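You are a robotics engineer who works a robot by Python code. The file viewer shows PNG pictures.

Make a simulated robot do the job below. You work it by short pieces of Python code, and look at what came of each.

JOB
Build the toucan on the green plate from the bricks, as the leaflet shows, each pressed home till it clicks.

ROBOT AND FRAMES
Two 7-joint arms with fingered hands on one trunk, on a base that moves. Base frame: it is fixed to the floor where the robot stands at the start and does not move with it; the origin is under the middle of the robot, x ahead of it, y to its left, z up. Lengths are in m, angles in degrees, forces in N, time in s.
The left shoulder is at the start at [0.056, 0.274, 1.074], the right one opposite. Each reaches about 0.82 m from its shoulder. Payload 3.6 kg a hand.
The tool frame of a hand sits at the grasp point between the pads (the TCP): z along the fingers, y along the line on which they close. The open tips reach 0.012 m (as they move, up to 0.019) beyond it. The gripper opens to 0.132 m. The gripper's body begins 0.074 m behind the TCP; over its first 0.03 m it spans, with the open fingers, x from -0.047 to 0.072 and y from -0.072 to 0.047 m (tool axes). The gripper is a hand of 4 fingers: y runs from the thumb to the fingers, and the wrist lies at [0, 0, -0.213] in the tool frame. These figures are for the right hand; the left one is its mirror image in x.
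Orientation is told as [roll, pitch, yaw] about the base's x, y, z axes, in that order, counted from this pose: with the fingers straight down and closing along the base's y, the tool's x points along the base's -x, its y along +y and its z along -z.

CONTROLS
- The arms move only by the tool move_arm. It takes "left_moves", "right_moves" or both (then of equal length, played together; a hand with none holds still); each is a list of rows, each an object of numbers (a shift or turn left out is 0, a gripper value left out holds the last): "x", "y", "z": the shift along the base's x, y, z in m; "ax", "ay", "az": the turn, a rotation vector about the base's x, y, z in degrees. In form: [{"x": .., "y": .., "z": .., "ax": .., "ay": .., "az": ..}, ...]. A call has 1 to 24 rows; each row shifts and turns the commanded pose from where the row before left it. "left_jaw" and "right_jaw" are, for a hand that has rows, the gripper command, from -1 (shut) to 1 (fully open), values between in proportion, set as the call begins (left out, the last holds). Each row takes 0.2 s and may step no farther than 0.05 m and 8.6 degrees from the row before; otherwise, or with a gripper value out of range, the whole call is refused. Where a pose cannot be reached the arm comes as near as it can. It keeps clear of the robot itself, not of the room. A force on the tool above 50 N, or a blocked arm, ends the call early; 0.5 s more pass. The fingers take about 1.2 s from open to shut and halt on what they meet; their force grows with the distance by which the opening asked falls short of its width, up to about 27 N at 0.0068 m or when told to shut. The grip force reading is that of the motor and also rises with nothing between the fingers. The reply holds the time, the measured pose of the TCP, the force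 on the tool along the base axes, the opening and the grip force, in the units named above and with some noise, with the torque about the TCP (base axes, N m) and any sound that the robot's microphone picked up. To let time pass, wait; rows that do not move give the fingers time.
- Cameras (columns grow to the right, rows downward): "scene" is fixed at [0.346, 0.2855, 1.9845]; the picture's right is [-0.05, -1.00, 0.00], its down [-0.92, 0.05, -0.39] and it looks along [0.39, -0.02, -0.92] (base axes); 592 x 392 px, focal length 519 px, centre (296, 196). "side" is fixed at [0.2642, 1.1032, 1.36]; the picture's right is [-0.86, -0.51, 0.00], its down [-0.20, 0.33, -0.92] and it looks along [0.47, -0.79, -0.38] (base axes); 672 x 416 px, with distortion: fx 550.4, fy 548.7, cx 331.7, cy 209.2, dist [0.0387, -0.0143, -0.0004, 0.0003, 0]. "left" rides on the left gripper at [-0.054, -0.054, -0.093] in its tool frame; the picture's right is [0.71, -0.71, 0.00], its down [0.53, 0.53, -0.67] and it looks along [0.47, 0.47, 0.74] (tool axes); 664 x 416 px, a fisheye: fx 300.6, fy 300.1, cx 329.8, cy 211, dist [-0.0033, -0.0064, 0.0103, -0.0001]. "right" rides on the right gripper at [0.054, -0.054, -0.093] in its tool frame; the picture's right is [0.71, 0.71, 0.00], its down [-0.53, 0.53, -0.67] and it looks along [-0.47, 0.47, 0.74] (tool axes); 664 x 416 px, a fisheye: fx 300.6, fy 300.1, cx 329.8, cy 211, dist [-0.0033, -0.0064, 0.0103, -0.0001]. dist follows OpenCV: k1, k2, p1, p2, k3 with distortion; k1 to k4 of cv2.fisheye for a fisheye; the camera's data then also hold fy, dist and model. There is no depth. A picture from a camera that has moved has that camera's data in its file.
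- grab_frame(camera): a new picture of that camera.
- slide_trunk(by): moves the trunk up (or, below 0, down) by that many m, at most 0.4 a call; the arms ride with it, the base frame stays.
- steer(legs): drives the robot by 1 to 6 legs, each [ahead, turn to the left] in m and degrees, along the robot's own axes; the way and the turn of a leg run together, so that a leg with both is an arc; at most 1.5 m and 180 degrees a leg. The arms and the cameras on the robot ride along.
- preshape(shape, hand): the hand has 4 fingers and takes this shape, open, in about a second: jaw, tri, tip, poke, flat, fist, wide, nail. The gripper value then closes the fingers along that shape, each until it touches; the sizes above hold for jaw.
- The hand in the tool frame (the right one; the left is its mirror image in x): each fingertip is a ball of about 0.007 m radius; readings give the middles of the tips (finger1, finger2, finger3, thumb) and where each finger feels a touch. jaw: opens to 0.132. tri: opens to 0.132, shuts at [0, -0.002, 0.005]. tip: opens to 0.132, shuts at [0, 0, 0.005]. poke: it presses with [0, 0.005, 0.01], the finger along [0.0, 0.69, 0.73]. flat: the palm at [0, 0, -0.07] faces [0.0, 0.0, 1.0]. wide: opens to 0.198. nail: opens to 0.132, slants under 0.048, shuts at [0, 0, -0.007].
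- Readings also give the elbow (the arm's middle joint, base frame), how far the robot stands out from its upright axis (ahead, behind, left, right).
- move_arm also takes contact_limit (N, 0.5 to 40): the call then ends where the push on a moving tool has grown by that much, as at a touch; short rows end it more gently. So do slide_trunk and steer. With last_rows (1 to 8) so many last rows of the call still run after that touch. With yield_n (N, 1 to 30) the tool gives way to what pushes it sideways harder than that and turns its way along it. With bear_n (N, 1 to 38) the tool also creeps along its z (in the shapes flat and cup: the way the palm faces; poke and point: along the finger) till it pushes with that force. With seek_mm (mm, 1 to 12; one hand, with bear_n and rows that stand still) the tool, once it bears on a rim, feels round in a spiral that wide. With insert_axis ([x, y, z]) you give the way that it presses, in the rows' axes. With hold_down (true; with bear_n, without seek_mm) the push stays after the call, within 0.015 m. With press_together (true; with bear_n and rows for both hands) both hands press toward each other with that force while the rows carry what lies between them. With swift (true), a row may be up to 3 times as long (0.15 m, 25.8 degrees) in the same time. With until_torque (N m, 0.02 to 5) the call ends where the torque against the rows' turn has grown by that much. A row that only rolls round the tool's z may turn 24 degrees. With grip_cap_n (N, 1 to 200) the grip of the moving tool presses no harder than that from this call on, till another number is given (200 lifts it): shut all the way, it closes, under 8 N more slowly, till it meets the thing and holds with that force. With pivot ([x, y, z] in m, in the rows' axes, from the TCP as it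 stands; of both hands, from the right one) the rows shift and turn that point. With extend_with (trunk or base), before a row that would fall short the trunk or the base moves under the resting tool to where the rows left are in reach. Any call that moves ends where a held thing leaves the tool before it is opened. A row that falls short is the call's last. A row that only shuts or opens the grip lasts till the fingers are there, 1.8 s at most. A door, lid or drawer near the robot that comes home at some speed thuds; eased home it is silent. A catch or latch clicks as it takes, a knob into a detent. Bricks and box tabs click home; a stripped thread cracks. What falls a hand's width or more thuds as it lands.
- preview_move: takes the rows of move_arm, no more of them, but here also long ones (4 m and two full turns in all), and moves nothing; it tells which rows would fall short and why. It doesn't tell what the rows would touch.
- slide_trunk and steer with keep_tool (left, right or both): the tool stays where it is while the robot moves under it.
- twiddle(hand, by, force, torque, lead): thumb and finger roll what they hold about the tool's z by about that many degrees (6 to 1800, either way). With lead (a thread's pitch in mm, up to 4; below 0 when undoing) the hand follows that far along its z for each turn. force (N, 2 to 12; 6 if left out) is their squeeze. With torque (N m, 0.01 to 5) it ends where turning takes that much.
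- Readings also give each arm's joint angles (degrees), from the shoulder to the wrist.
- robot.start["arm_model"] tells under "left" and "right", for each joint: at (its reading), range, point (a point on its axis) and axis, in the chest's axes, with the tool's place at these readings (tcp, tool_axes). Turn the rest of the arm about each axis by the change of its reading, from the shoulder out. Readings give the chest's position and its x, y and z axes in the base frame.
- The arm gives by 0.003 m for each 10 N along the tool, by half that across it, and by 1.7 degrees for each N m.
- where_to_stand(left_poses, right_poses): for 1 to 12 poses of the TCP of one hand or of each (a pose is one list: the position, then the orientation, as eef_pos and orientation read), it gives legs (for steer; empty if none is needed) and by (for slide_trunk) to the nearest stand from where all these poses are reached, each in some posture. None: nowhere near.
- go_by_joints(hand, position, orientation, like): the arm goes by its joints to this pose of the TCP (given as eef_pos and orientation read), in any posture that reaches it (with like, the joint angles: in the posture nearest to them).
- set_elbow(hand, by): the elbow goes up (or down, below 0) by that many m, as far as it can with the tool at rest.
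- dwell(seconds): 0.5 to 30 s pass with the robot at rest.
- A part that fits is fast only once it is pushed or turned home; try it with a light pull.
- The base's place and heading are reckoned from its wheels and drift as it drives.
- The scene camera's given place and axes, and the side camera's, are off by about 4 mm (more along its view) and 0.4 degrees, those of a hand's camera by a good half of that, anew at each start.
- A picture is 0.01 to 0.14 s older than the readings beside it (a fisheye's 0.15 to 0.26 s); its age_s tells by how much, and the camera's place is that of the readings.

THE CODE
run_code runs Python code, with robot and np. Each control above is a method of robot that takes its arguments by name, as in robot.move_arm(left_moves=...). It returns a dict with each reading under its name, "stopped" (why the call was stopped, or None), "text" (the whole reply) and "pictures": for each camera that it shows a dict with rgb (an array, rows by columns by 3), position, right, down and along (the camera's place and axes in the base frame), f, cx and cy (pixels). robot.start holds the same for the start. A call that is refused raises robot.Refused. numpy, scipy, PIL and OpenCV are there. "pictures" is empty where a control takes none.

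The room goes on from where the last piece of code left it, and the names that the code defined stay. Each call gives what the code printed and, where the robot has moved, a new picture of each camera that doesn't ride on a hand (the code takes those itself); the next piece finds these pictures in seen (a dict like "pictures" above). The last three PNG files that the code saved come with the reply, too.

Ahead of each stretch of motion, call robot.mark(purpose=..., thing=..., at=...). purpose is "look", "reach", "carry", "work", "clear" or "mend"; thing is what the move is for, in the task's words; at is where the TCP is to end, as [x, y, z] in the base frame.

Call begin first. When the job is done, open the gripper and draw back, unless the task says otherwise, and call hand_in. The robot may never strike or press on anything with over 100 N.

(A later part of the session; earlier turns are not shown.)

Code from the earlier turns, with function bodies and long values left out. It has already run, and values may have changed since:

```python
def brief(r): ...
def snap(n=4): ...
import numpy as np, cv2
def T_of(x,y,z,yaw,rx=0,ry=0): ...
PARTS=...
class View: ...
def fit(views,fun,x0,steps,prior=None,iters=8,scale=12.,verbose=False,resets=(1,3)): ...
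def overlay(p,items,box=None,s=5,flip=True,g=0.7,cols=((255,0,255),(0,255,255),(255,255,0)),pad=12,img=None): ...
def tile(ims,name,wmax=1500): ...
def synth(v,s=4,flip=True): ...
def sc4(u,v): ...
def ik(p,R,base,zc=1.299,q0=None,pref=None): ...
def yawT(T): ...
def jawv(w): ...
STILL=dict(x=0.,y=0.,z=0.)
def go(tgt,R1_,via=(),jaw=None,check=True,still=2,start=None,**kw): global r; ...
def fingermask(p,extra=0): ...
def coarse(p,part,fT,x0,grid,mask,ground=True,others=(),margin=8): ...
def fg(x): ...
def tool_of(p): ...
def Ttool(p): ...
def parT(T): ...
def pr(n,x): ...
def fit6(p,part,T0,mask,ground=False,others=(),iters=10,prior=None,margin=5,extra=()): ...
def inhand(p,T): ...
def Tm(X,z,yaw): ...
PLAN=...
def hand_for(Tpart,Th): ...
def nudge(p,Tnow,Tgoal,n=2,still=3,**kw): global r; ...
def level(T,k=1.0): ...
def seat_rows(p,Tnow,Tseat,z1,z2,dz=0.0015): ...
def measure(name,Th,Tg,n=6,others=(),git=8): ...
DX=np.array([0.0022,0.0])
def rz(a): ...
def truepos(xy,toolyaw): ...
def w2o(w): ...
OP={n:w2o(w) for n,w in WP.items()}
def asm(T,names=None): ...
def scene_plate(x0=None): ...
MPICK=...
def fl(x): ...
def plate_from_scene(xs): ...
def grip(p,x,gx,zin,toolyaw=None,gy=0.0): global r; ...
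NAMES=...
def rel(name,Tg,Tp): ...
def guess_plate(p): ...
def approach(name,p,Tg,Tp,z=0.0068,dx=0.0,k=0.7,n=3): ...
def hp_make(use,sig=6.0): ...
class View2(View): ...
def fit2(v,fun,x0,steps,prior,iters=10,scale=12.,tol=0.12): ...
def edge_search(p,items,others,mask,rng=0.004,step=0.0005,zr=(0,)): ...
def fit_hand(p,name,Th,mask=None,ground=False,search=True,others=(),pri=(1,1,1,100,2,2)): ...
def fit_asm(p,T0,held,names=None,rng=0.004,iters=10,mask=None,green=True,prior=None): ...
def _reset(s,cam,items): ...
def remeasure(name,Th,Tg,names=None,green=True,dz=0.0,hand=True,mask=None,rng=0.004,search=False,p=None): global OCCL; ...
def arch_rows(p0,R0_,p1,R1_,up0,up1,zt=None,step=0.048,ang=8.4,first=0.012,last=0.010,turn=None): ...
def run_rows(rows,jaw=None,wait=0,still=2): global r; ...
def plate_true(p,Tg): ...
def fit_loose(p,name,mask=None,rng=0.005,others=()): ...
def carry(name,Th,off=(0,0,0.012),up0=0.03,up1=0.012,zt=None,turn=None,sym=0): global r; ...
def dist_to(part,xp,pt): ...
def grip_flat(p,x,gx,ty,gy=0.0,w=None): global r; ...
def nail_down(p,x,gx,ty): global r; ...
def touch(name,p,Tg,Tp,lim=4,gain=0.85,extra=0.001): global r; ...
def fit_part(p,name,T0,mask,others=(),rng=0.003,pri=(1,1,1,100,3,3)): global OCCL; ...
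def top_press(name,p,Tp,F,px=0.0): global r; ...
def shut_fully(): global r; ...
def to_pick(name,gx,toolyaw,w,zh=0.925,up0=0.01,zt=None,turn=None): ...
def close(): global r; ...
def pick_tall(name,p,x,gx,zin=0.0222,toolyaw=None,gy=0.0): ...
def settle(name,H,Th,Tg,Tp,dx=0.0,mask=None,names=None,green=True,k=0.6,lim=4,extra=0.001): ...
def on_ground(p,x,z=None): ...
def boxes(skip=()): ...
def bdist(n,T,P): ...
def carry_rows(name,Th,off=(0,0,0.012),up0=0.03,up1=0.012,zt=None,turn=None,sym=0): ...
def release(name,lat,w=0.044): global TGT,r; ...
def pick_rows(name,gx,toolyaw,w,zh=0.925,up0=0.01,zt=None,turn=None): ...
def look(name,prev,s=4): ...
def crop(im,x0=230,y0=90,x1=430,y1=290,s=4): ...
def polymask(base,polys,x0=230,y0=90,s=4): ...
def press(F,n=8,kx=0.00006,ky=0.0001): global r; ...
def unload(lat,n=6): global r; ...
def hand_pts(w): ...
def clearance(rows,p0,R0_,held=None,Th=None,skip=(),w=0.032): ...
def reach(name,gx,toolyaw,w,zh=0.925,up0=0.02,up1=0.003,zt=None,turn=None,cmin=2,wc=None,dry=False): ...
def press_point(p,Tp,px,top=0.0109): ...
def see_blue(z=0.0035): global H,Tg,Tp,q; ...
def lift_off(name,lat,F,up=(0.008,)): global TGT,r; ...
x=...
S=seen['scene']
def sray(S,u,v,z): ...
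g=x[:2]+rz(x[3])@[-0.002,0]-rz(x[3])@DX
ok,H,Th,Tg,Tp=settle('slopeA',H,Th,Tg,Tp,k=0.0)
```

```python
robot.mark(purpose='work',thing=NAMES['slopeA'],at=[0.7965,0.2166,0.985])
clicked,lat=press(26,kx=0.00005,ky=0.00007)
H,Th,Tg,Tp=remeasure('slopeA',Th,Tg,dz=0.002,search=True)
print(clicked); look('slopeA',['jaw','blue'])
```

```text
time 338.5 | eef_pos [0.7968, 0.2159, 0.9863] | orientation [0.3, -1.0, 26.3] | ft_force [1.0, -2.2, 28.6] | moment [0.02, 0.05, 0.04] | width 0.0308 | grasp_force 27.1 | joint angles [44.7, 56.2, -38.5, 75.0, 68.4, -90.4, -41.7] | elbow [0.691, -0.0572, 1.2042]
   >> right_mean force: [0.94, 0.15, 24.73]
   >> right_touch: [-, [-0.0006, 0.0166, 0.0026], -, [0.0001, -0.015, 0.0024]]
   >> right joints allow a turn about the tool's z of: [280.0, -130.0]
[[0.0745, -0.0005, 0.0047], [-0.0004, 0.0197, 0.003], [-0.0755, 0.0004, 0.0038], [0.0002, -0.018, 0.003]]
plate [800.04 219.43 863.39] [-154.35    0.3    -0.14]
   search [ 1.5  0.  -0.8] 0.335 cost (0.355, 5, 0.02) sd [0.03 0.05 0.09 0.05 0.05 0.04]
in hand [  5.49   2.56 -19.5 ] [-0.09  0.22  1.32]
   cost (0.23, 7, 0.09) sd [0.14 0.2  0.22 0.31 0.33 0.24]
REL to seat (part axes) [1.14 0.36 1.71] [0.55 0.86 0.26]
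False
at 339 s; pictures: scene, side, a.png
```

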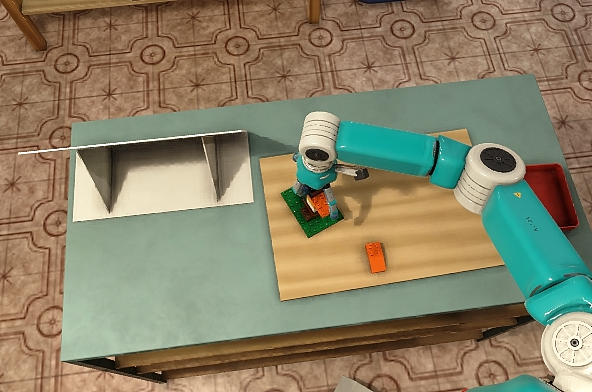

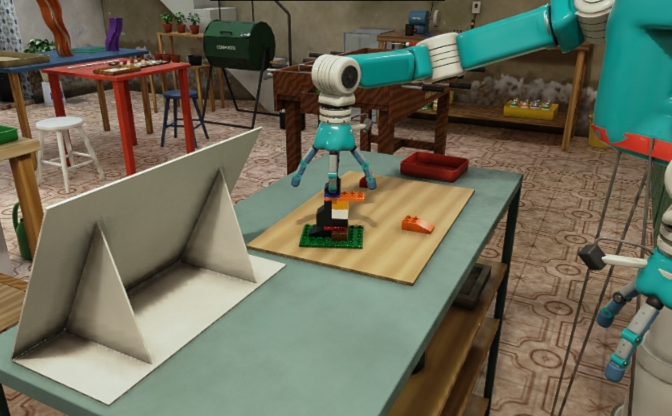

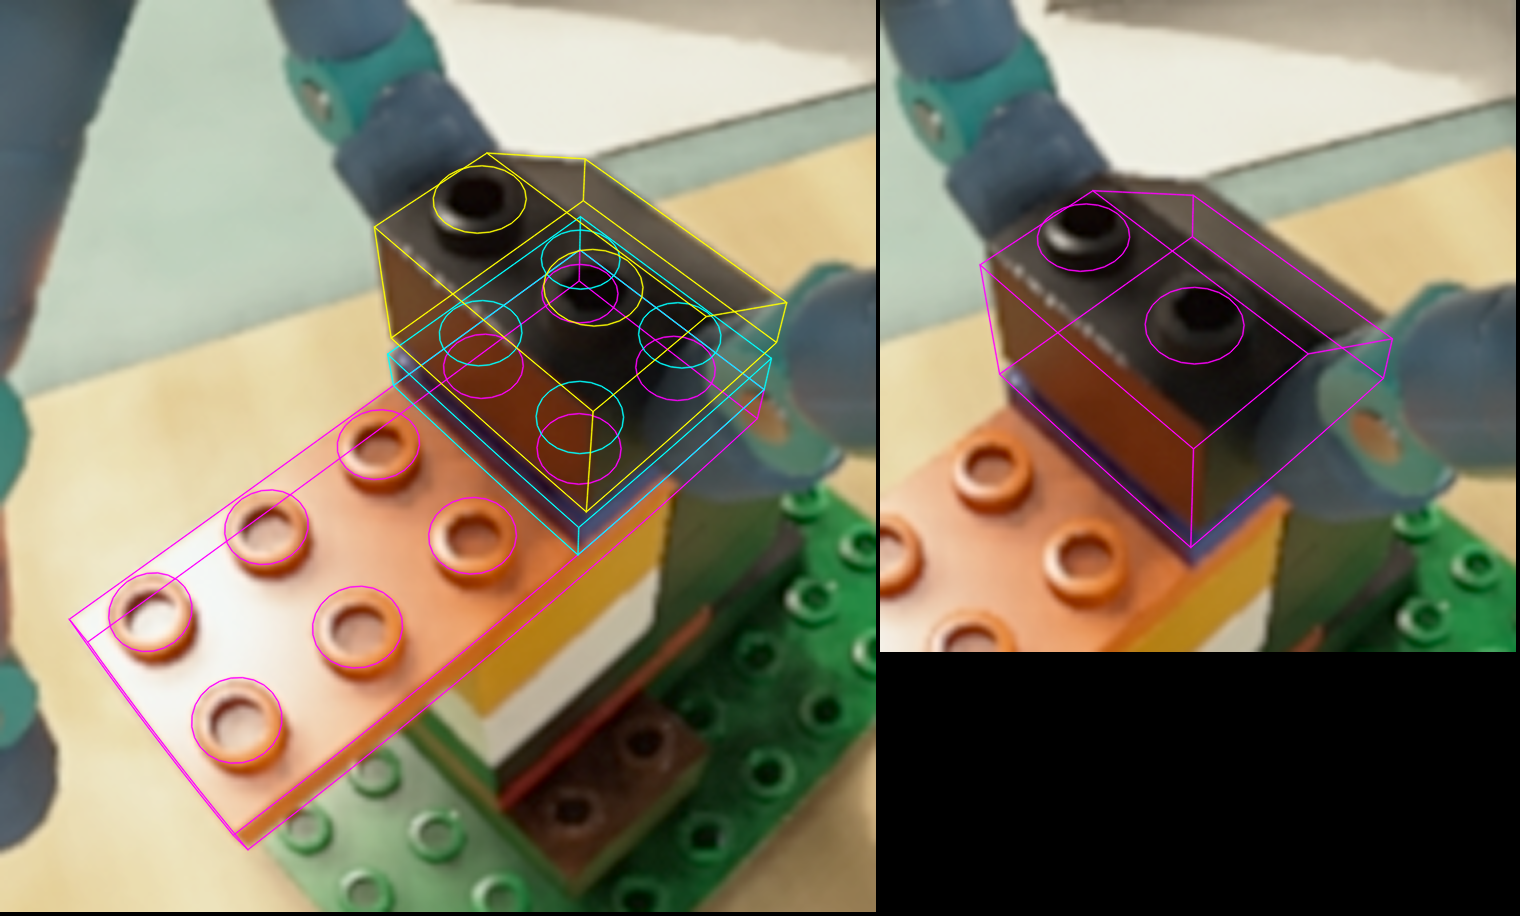

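```python
d=np.array([0.0018,0.0008])
r=robot.move_arm(right_moves=[dict(x=-d[0]/3,y=-d[1]/3)]*3+[STILL]*3,bear_n=33); brief(r); print(r['right_fingertips'])
clicked='click' in r['text']; lat=lat+d
H,Th,Tg,Tp=remeasure('slopeA',Th,Tg,dz=0.0008,search=True)
print(clicked); look('slopeA',['jaw','blue'])
```

```text
time 339.9 | eef_pos [0.7961, 0.2178, 0.9857] | orientation [0.4, -1.4, 26.2] | ft_force [2.1, 0.6, 31.9] | moment [-0.02, -0.01, -0.03] | width 0.0335 | grasp_force 27.0 | joint angles [44.3, 56.2, -38.4, 75.3, 68.1, -89.9, -41.5] | elbow [0.6923, -0.0556, 1.2039]
   >> right_mean force: [4.25, 1.48, 31.06]
   >> right_touch: [-, [0.0002, 0.0163, 0.0024], -, [-0.0001, -0.0149, 0.0022]]
   >> right joints allow a turn about the tool's z of: [280.0, -130.0]
[[0.0745, -0.0005, 0.0047], [0.0002, 0.0183, 0.0028], [-0.0755, 0.0004, 0.0038], [0.0002, -0.018, 0.003]]
plate [800.63 219.92 863.33] [-154.26    0.3    -0.05]
   search [0.5 0.5 0. ] 0.332 cost (0.339, 3, 0.08) sd [0.03 0.05 0.09 0.05 0.05 0.04]
in hand [  5.4    1.66 -17.17] [-0.29  0.09  1.97]
   cost (0.205, 9, 0.08) sd [0.15 0.18 0.22 0.31 0.32 0.26]
REL to seat (part axes) [ 0.81 -0.11  2.2 ] [0.25 0.81 0.59]
False
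at 340 s; pictures: scene, side, a.png
```

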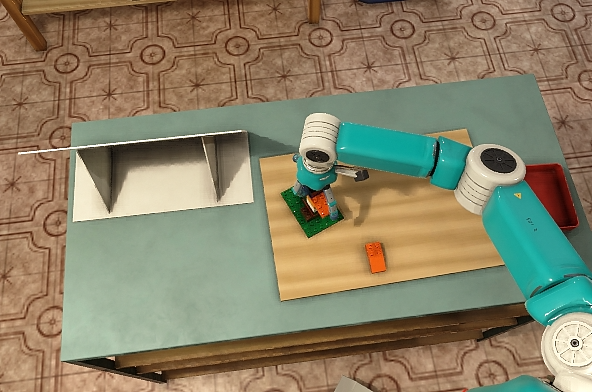

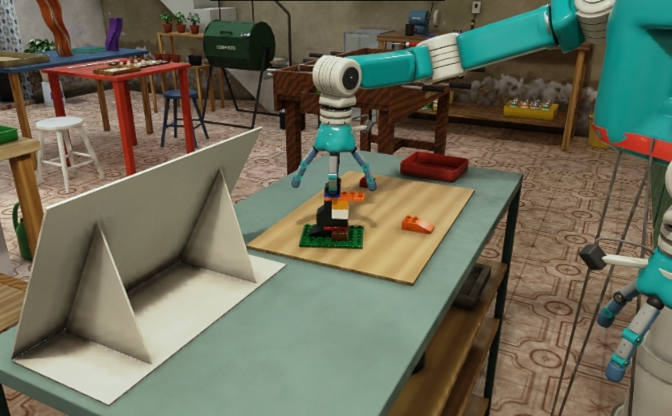

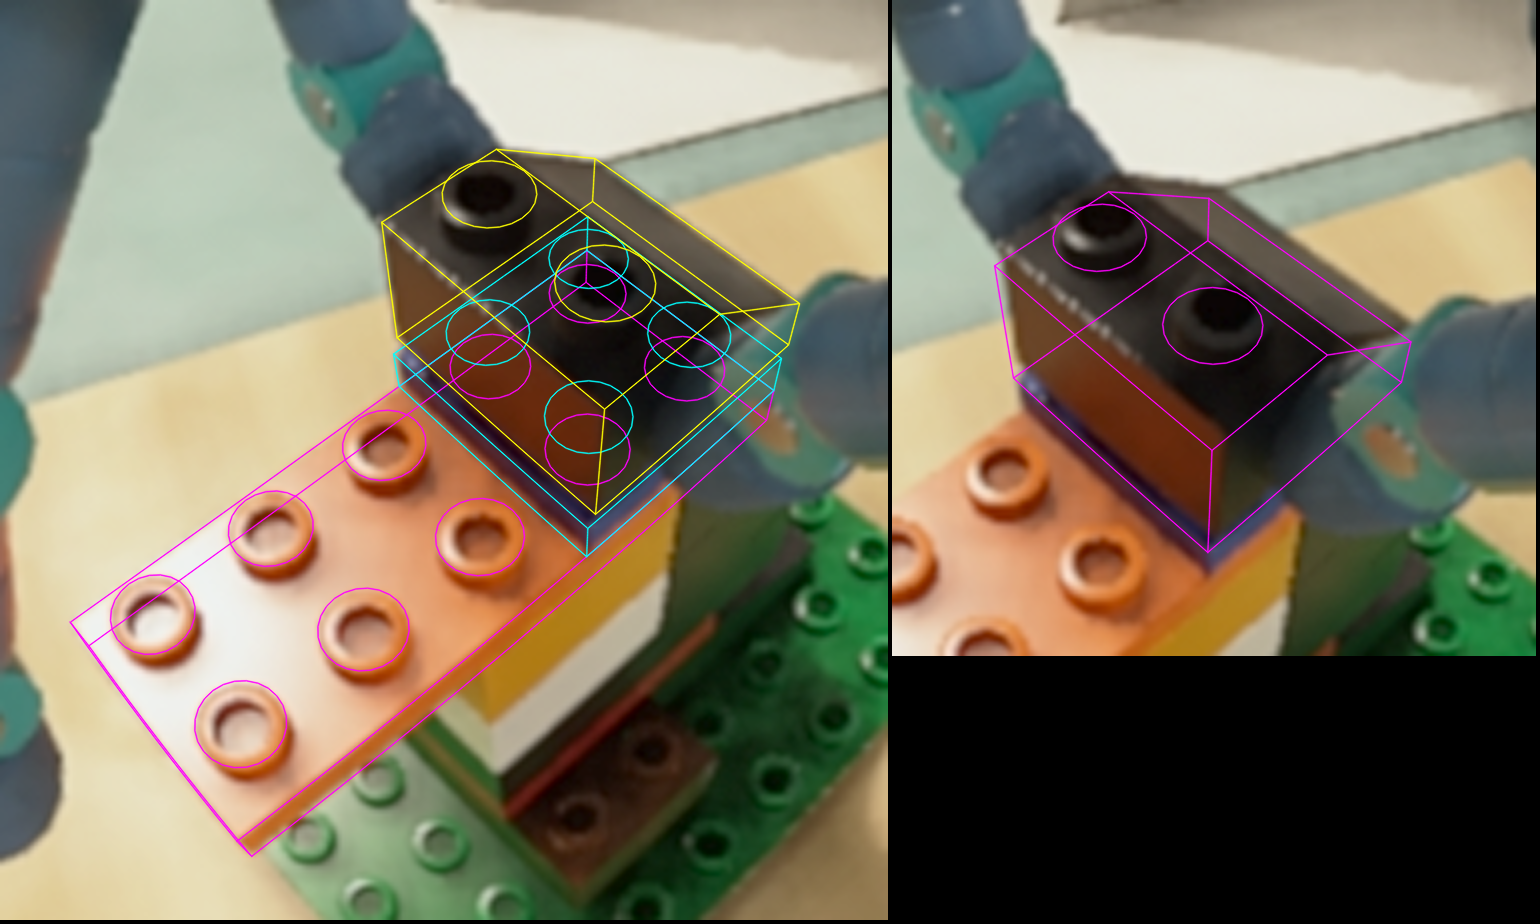

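```python
robot.mark(purpose='mend',thing=NAMES['slopeA'],at=[0.7962,0.2175,0.987])
d=np.array([0.0021,0.0032])
r=robot.move_arm(right_moves=[dict(x=d[0]/4,y=d[1]/4)]*4+[STILL]*2,bear_n=5); brief(r); print(r['right_fingertips'])
H,Th,Tg,Tp=remeasure('slopeA',Th,Tg,dz=0.0,search=True)
def uv(name):
    x=parT(np.linalg.inv(Tg@PLAN[name])@Tp)*1000; print('u,v',np.round([x[0]+0.47*x[2],x[1]+0.47*x[2]],2))
uv('slopeA'); look('slopeA',['jaw','blue'])
```

```text
time 341.3 | eef_pos [0.7953, 0.2164, 0.9883] | orientation [0.0, -0.5, 26.3] | ft_force [0.7, 1.1, 5.7] | moment [-0.01, 0.05, -0.02] | width 0.0329 | grasp_force 27.1 | joint angles [44.9, 56.2, -38.5, 75.2, 68.6, -91.1, -41.4] | elbow [0.6949, -0.0602, 1.2022]
   >> right_mean force: [0.6, 0.03, 6.65]
   >> right_touch: [-, [-0.0006, 0.0167, 0.0027], -, [0.0005, -0.0153, 0.0037]]
   >> right joints allow a turn about the tool's z of: [240.0, -130.0]
[[0.0745, -0.0005, 0.0047], [0.0002, 0.0183, 0.0028], [-0.0755, 0.0004, 0.0038], [0.0004, -0.0195, 0.004]]
plate [798.79 219.64 863.56] [-154.19    0.33   -0.11]
   search [-2.  0.  0.] 0.328 cost (0.337, 5, 0.06) sd [0.03 0.05 0.1  0.05 0.05 0.05]
in hand [  5.42   1.61 -18.65] [0.   0.61 0.89]
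   cost (0.239, 10, 0.02) sd [0.11 0.17 0.16 0.3  0.36 0.23]
REL to seat (part axes) [0.75 0.07 2.12] [0.55 0.94 0.37]
u,v [1.75 1.06]
at 341 s; pictures: scene, side, a.png
```

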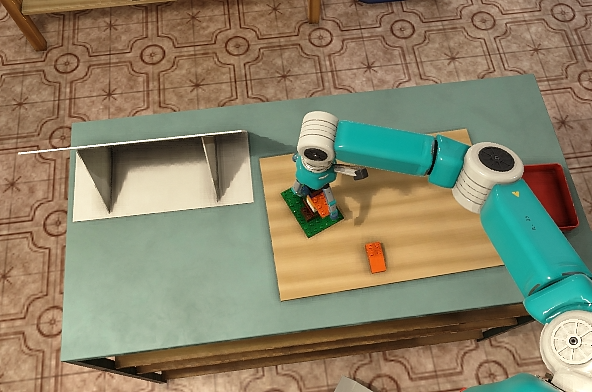

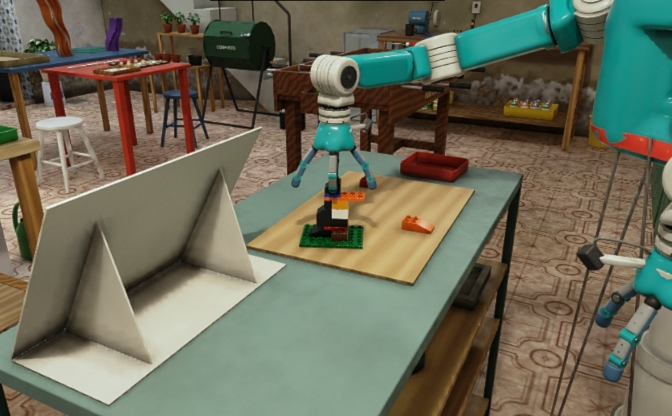

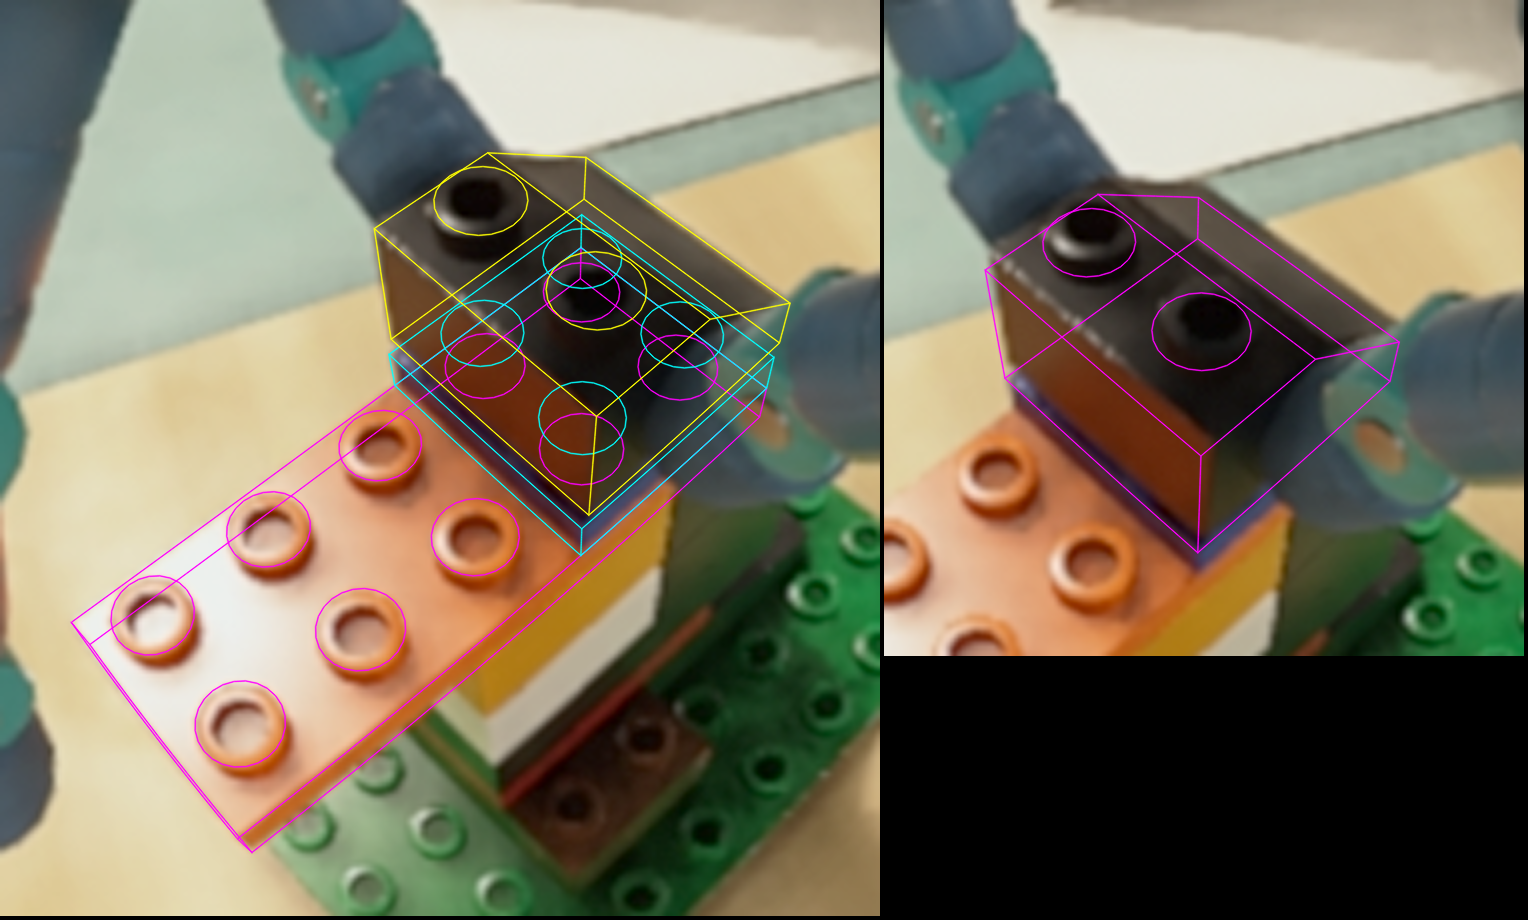

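```python
robot.mark(purpose='work',thing=NAMES['slopeA'],at=[0.7953,0.2168,0.982])
lat=np.array([0.0024,0.0016])
r=robot.move_arm(right_moves=[dict(x=-0.0009,y=0.0008,az=-0.4),dict(x=-0.0006,y=-0.0008,az=-0.3),dict(x=-0.0005,y=-0.0008),dict(x=-0.0004,y=-0.0008)]+[STILL]*3,bear_n=36); brief(r); print(r['right_fingertips'])
clicked='click' in r['text']
H,Th,Tg,Tp=remeasure('slopeA',Th,Tg,dz=0.002,search=True)
print(clicked); uv('slopeA'); look('slopeA',['jaw','blue'])
```

```text
time 343.0 | eef_pos [0.795, 0.2175, 0.9787] | orientation [0.2, -0.8, 25.7] | ft_force [2.8, 0.2, 27.4] | moment [0.07, 0.05, 0.0] | width 0.0337 | grasp_force 26.8 | joint angles [44.3, 55.4, -38.7, 74.3, 67.8, -89.9, -41.2] | elbow [0.6901, -0.0549, 1.2015]
   >> right_mean force: [3.23, -0.39, 29.7]
   >> right_touch: [-, [0.0004, 0.0149, 0.0029], -, [-0.0006, -0.0159, 0.0041]]
   >> right joints allow a turn about the tool's z of: [280.0, -130.0]
[[0.0745, -0.0005, 0.0047], [-0.0003, 0.0187, 0.0014], [-0.0755, 0.0004, 0.0038], [0.0004, -0.0195, 0.004]]
plate [798.87 219.78 861.3 ] [-154.2     0.21   -0.15]
   search [ 0.   0.  -1.5] 0.328 cost (0.346, 5, 0.09) sd [0.03 0.05 0.09 0.05 0.05 0.04]
in hand [  6.25   1.21 -11.65] [0.2  0.5  1.68]
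   cost (0.162, 10, 0.62) sd [0.16 0.2  0.22 0.28 0.3  0.24]
REL to seat (part axes) [ 0.85 -0.08  2.29] [0.14 0.88 0.82]
False
u,v [1.92 0.99]
at 343 s; pictures: scene, side, a.png
```

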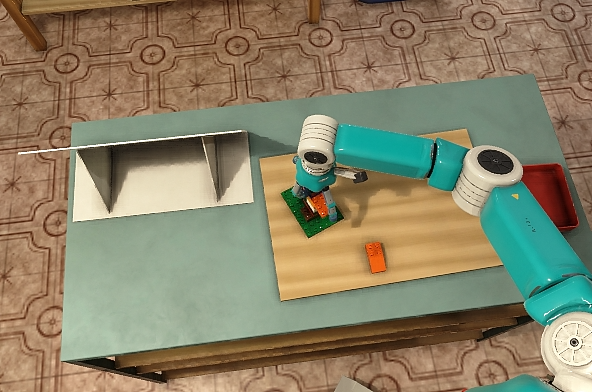

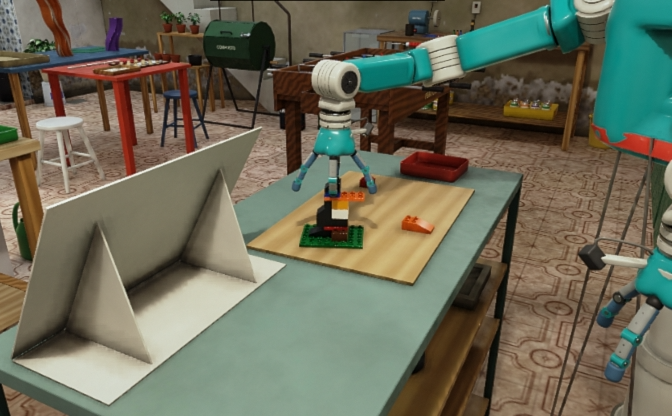

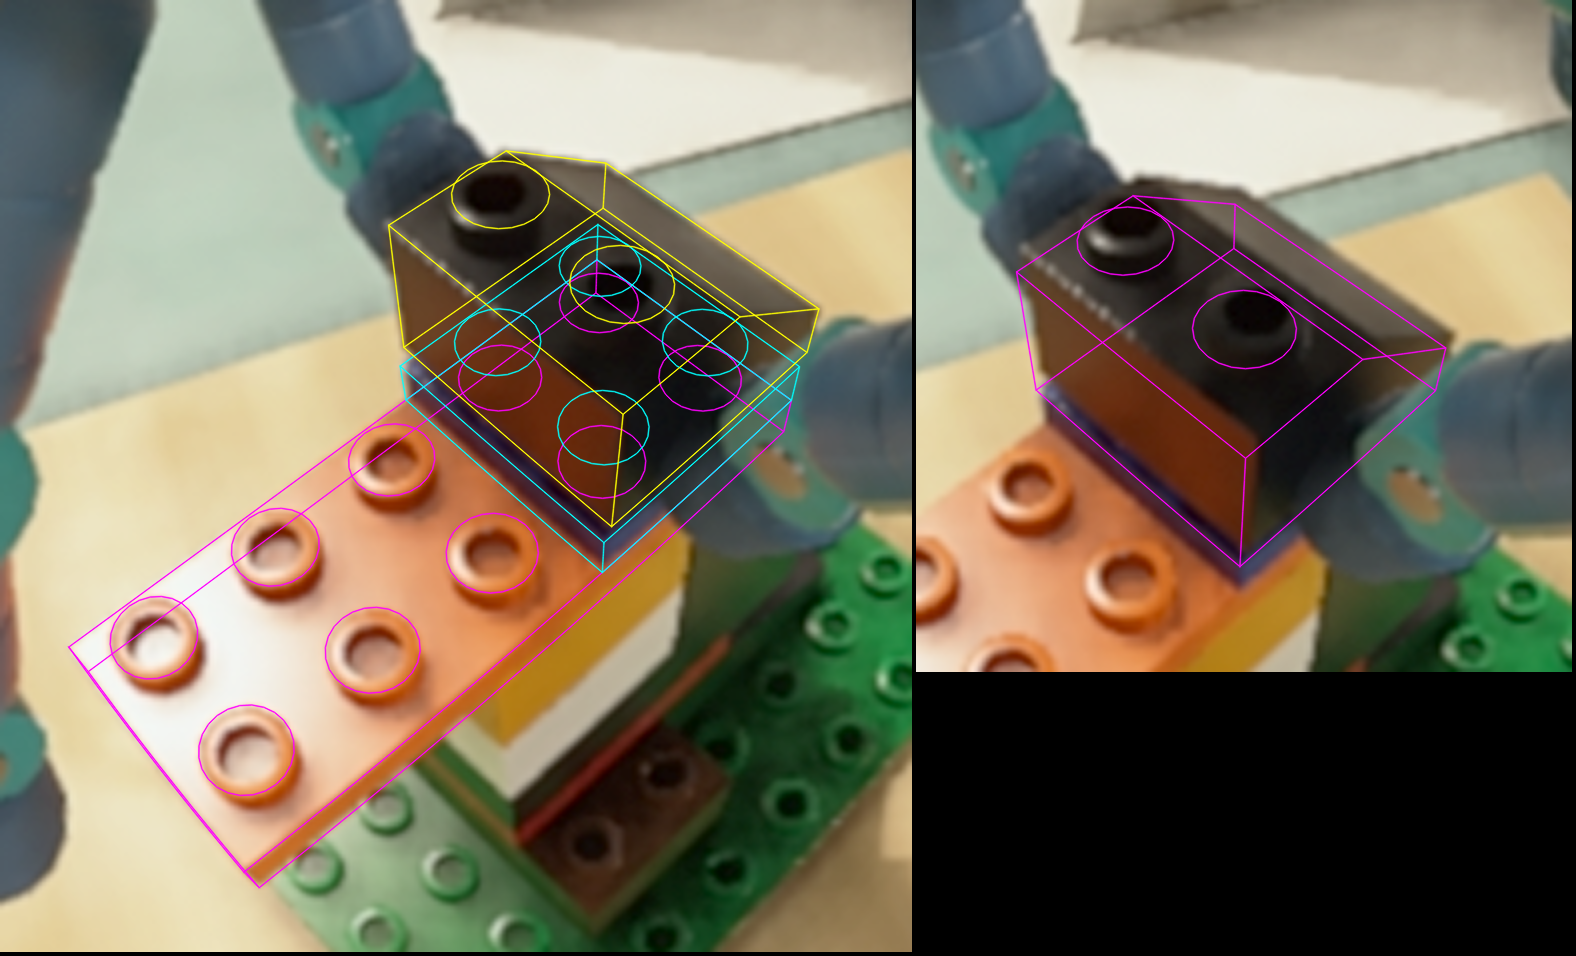

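```python
robot.mark(purpose='mend',thing=NAMES['slopeA'],at=[0.7962,0.2175,0.991])
unload(lat*[0.8,1.3])
if abs(r['right_ft_force'][2])<5:
    r=robot.move_arm(right_moves=[STILL,STILL,STILL,dict(z=0.004),dict(z=0.006),STILL],right_jaw=jawv(0.044)); brief(r)
    H=snap(8)
    Tg,vg=fit_asm(H,Tg,[(PARTS['slopeA'],Tp)],mask=MPICK)
    Tp=fit_part(H,'slopeA',Tg@PLAN['slopeA']@T_of(0.0005,0,0.0025,0),MPICK,others=asm(Tg)[1:])[0]; rel('slopeA',Tg,Tp); uv('slopeA')
    Th=inhand(H,Tp); pr('in hand',parT(Th))
    look('slopeA',['jaw','blue'])
    im=cv2.resize(H['rgb'][60:250,250:460][::-1,::-1],None,fx=5,fy=5,interpolation=cv2.INTER_CUBIC)
    tile([(255*(im/255.)**0.6).astype(np.uint8)],'b.png',1900)
```

```text
time 344.6 | eef_pos [0.7952, 0.2166, 0.9816] | orientation [-0.2, 0.0, 25.7] | ft_force [0.3, -0.5, 1.9] | moment [-0.03, 0.02, 0.0] | width 0.0318 | grasp_force 26.9 | joint angles [44.8, 55.5, -38.7, 74.2, 68.2, -91.0, -41.2] | elbow [0.6915, -0.0536, 1.2032]
   >> right_mean force: [-0.54, -0.5, 2.63]
   >> right_touch: [-, [0.0005, 0.0165, 0.0023], -, [0.0005, -0.016, 0.004]]
   >> right joints allow a turn about the tool's z of: [240.0, -130.0]
time 346.9 | eef_pos [0.7955, 0.2161, 0.9915] | orientation [-0.2, 0.0, 25.7] | ft_force [0.2, -0.1, 0.7] | moment [-0.02, 0.0, 0.03] | width 0.0423 | grasp_force 0.1 | joint angles [45.3, 56.2, -38.3, 75.2, 68.8, -92.2, -40.8] | elbow [0.6953, -0.0543, 1.2034]
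   >> right joints allow a turn about the tool's z of: [230.0, -130.0]
plate [799.28 220.06 866.02] [-154.15    0.32   -0.08]
   search [0.5 1.5 1.5] 0.299 cost (0.32, 7, 0.03) sd [0.03 0.05 0.1  0.06 0.06 0.06]
slopeA cost (0.324, 8, 0.06)
REL to seat (part axes) [ 0.53 -0.54  2.5 ] [-0.46  0.48  0.85]
u,v [1.71 0.64]
in hand [  5.55   0.69 -20.88] [-0.41  0.39  0.85]
at 347 s; pictures: scene, side, a.png, b.png
```

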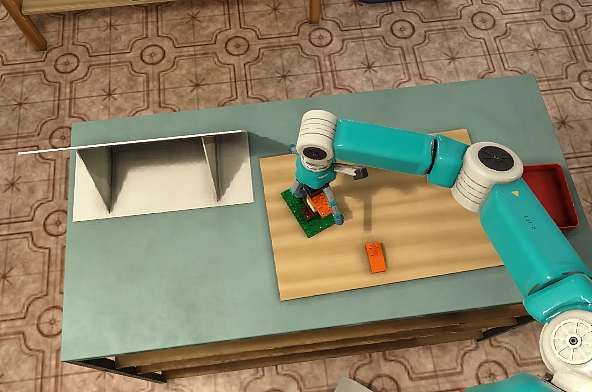

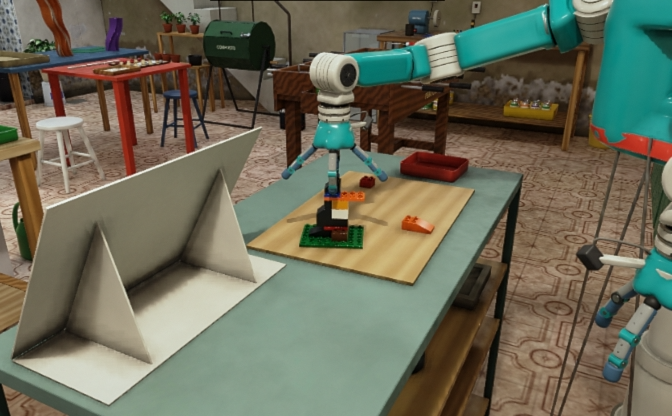

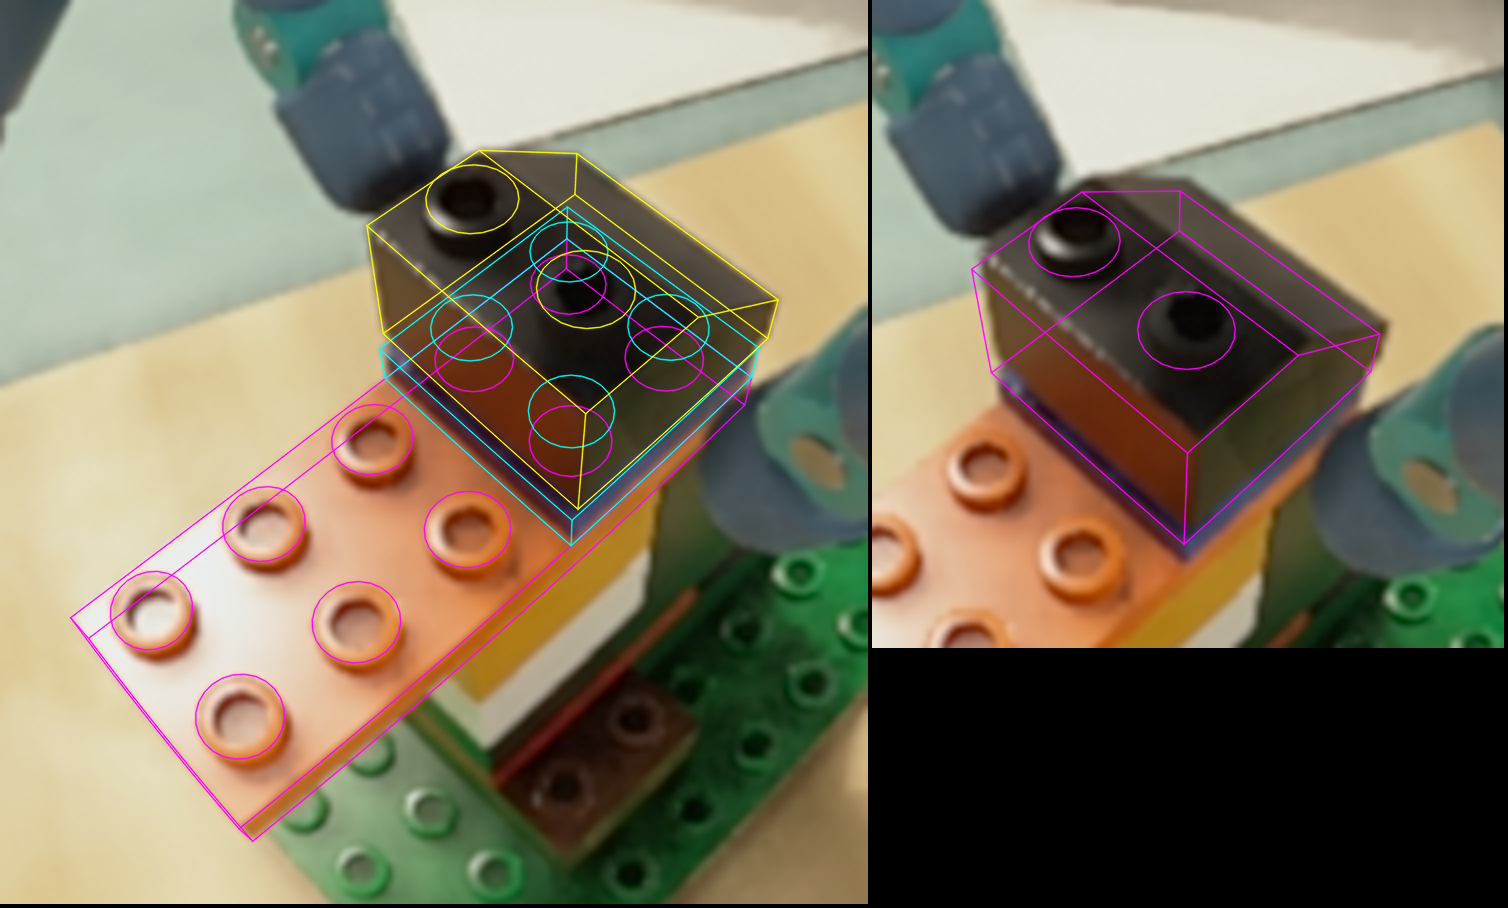

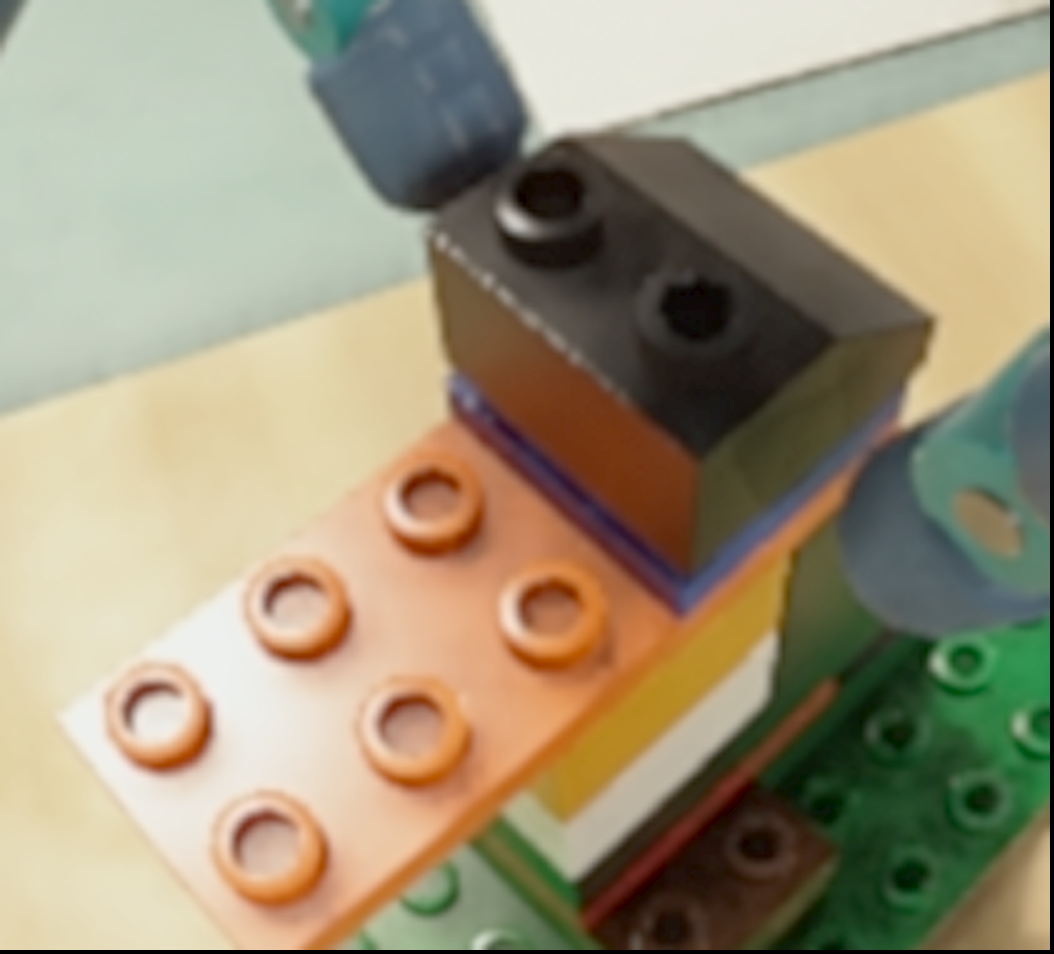

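```python
d=rz(25.7)@[0.0018,0.0003]
r=robot.move_arm(right_moves=[dict(x=d[0],y=d[1],z=0.0015),STILL]); brief(r)
close()
H,Th,Tg,Tp=remeasure('slopeA',T_of(-0.0018,0,-0.0015,0)@Th,Tg,search=True); uv('slopeA')
r=robot.move_arm(right_moves=[dict(z=0.0015),dict(z=0.0015),dict(z=0.0015),STILL],contact_limit=5); brief(r)
H,Th,Tg,Tp=remeasure('slopeA',Th,Tg,search=False); uv('slopeA'); look('slopeA',['jaw','blue'])
```

```text
time 347.4 | eef_pos [0.7969, 0.2176, 0.9928] | orientation [-0.2, 0.0, 25.6] | ft_force [-0.6, -0.1, 0.0] | moment [0.0, 0.0, 0.02] | width 0.0423 | grasp_force 0.1 | joint angles [45.6, 56.1, -38.3, 74.6, 68.8, -92.3, -41.2] | elbow [0.6944, -0.0539, 1.2079]
   >> right joints allow a turn about the tool's z of: [230.0, -130.0]
time 348.5 | eef_pos [0.7968, 0.2178, 0.9926] | orientation [-0.2, 0.0, 25.8] | ft_force [-0.5, -0.3, -0.1] | moment [-0.01, 0.0, -0.01] | width 0.0259 | grasp_force 27.0 | joint angles [45.6, 56.1, -38.3, 74.7, 68.8, -92.3, -41.1] | elbow [0.6944, -0.0539, 1.2079]
   >> right_mean force: [0.2, 0.07, 0.17]
   >> right_touch: [-, [0.0002, 0.0166, 0.0054], -, [0.0005, -0.0147, 0.0056]]
   >> right joints allow a turn about the tool's z of: [230.0, -130.0]
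[[0.0945, -0.0003, -0.0072], [-0.0002, 0.021, 0.0046], [-0.0936, -0.0001, -0.0075], [0.0001, -0.018, 0.005]]
plate [799.81 220.14 863.88] [-154.14    0.3    -0.14]
   search [ 0.5  0.  -1.5] 0.324 cost (0.335, 4, 0.11) sd [0.03 0.05 0.1  0.06 0.06 0.05]
in hand [  2.22  -0.34 -20.9 ] [-0.81 -0.94  0.08]
   cost (0.482, 8, 0.11) sd [0.16 0.2  0.23 0.28 0.38 0.2 ]
REL to seat (part axes) [-1.36 -1.81  5.17] [-0.81 -0.9   0.04]
u,v [1.07 0.62]
time 349.5 | eef_pos [0.7958, 0.2169, 0.9968] | orientation [-0.2, 0.0, 25.8] | ft_force [0.1, 0.0, 0.1] | moment [0.02, 0.05, -0.03] | width 0.0263 | grasp_force 26.9 | joint angles [45.8, 56.2, -38.2, 74.8, 69.0, -92.6, -41.0] | elbow [0.6943, -0.0554, 1.2098]
   >> right_touch: [-, [-0.0002, 0.0185, 0.0053], -, [-0.0001, -0.0142, 0.0047]]
   >> right joints allow a turn about the tool's z of: [230.0, -130.0]
plate [800.24 221.06 864.12] [-154.09    0.25   -0.09]
   search [0.5 1.  0. ] 0.323 cost (0.317, 8, 0.05) sd [0.03 0.06 0.11 0.06 0.06 0.05]
in hand [  4.2    2.46 -22.15] [-0.45 -0.59 -1.4 ]
   cost (0.314, 10, 2.77) sd [0.13 0.16 0.21 0.27 0.27 0.19]
REL to seat (part axes) [0.44 1.69 6.32] [-0.57 -0.52 -1.46]
u,v [3.41 4.67]
at 350 s; pictures: scene, side, a.png
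```

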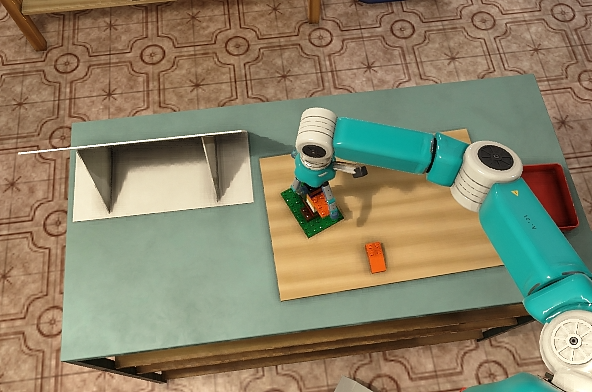

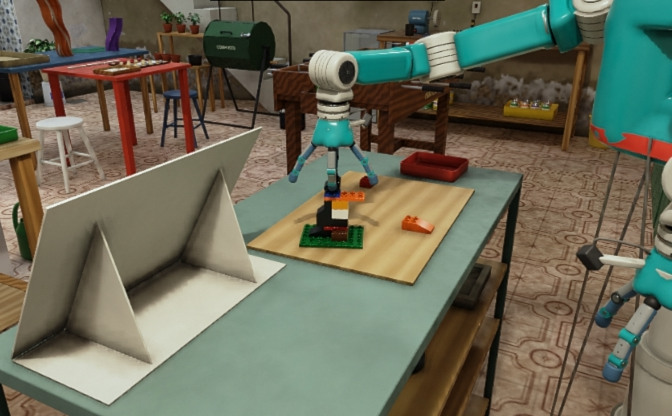

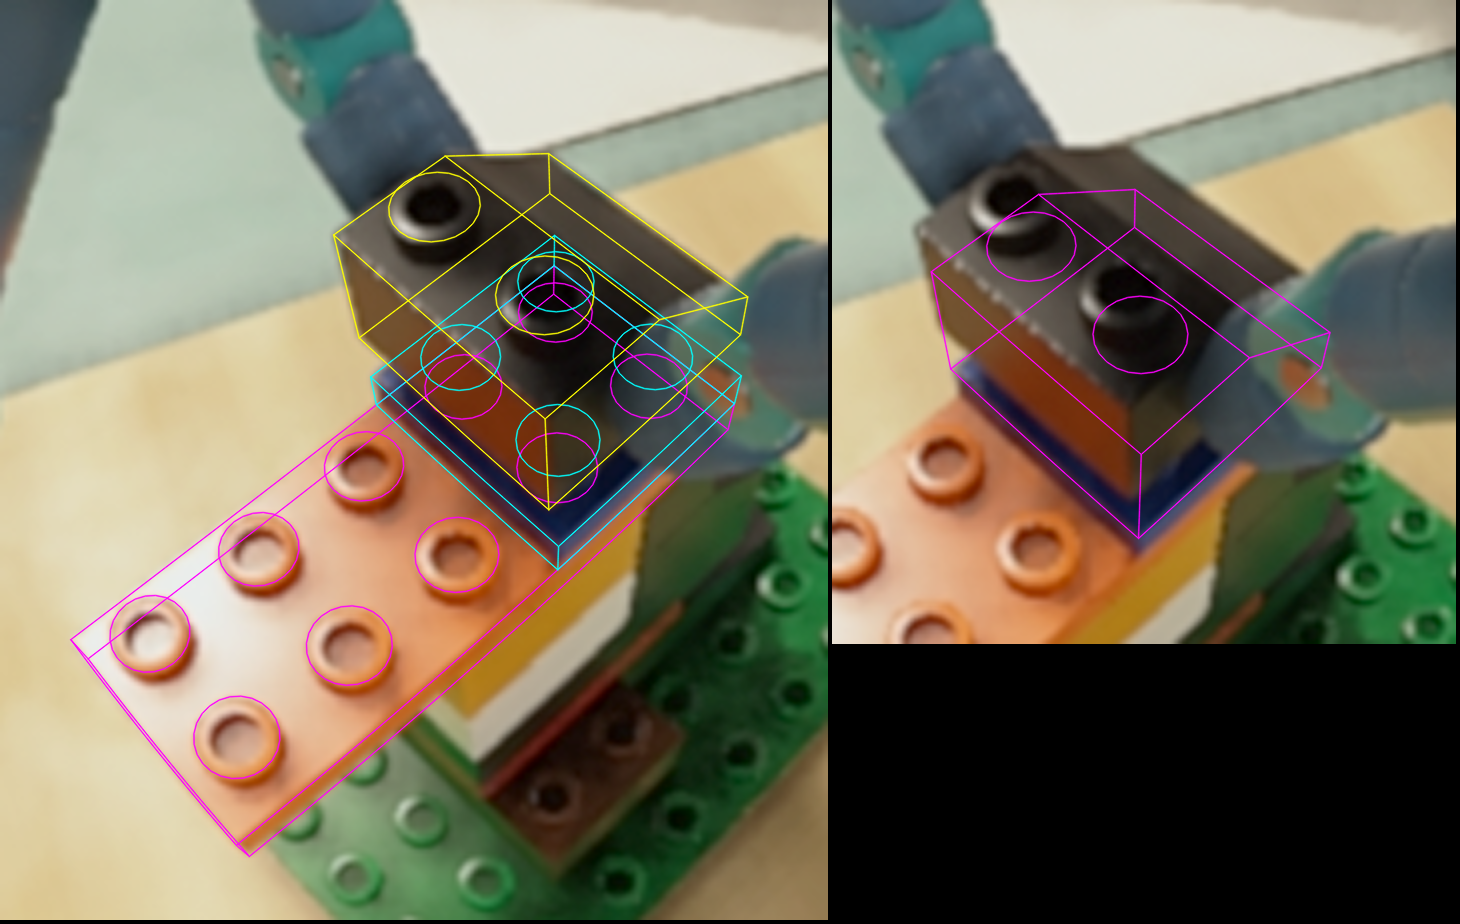

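```python
H=snap(10)
for i in range(2):
    H,Th,Tg,Tp=remeasure('slopeA',Th,Tg,search=True,p=H); uv('slopeA')
look('slopeA',['jaw','blue'],s=5)
```

```text
plate [800.21 220.99 864.34] [-154.07    0.24   -0.11]
   search [0.  0.  0.8] 0.327 cost (0.317, 4, 0.05) sd [0.03 0.05 0.11 0.06 0.06 0.05]
in hand [  4.68   3.06 -22.89] [-0.21 -0.03 -1.72]
   cost (0.284, 7, 0.04) sd [0.14 0.18 0.23 0.24 0.28 0.19]
REL to seat (part axes) [0.95 2.36 5.37] [-0.35  0.02 -1.8 ]
u,v [3.47 4.88]
plate [800.27 220.99 864.23] [-154.1     0.28   -0.08]
   search [0. 0. 0.] 0.326 cost (0.318, 3, 0.09) sd [0.03 0.05 0.1  0.06 0.06 0.05]
in hand [  4.81   3.34 -23.12] [-0.12  0.13 -1.73]
   cost (0.285, 6, 0.07) sd [0.12 0.16 0.2  0.24 0.3  0.18]
REL to seat (part axes) [1.09 2.6  5.26] [-0.23  0.23 -1.78]
u,v [3.56 5.07]
at 350 s; pictures: a.png
```

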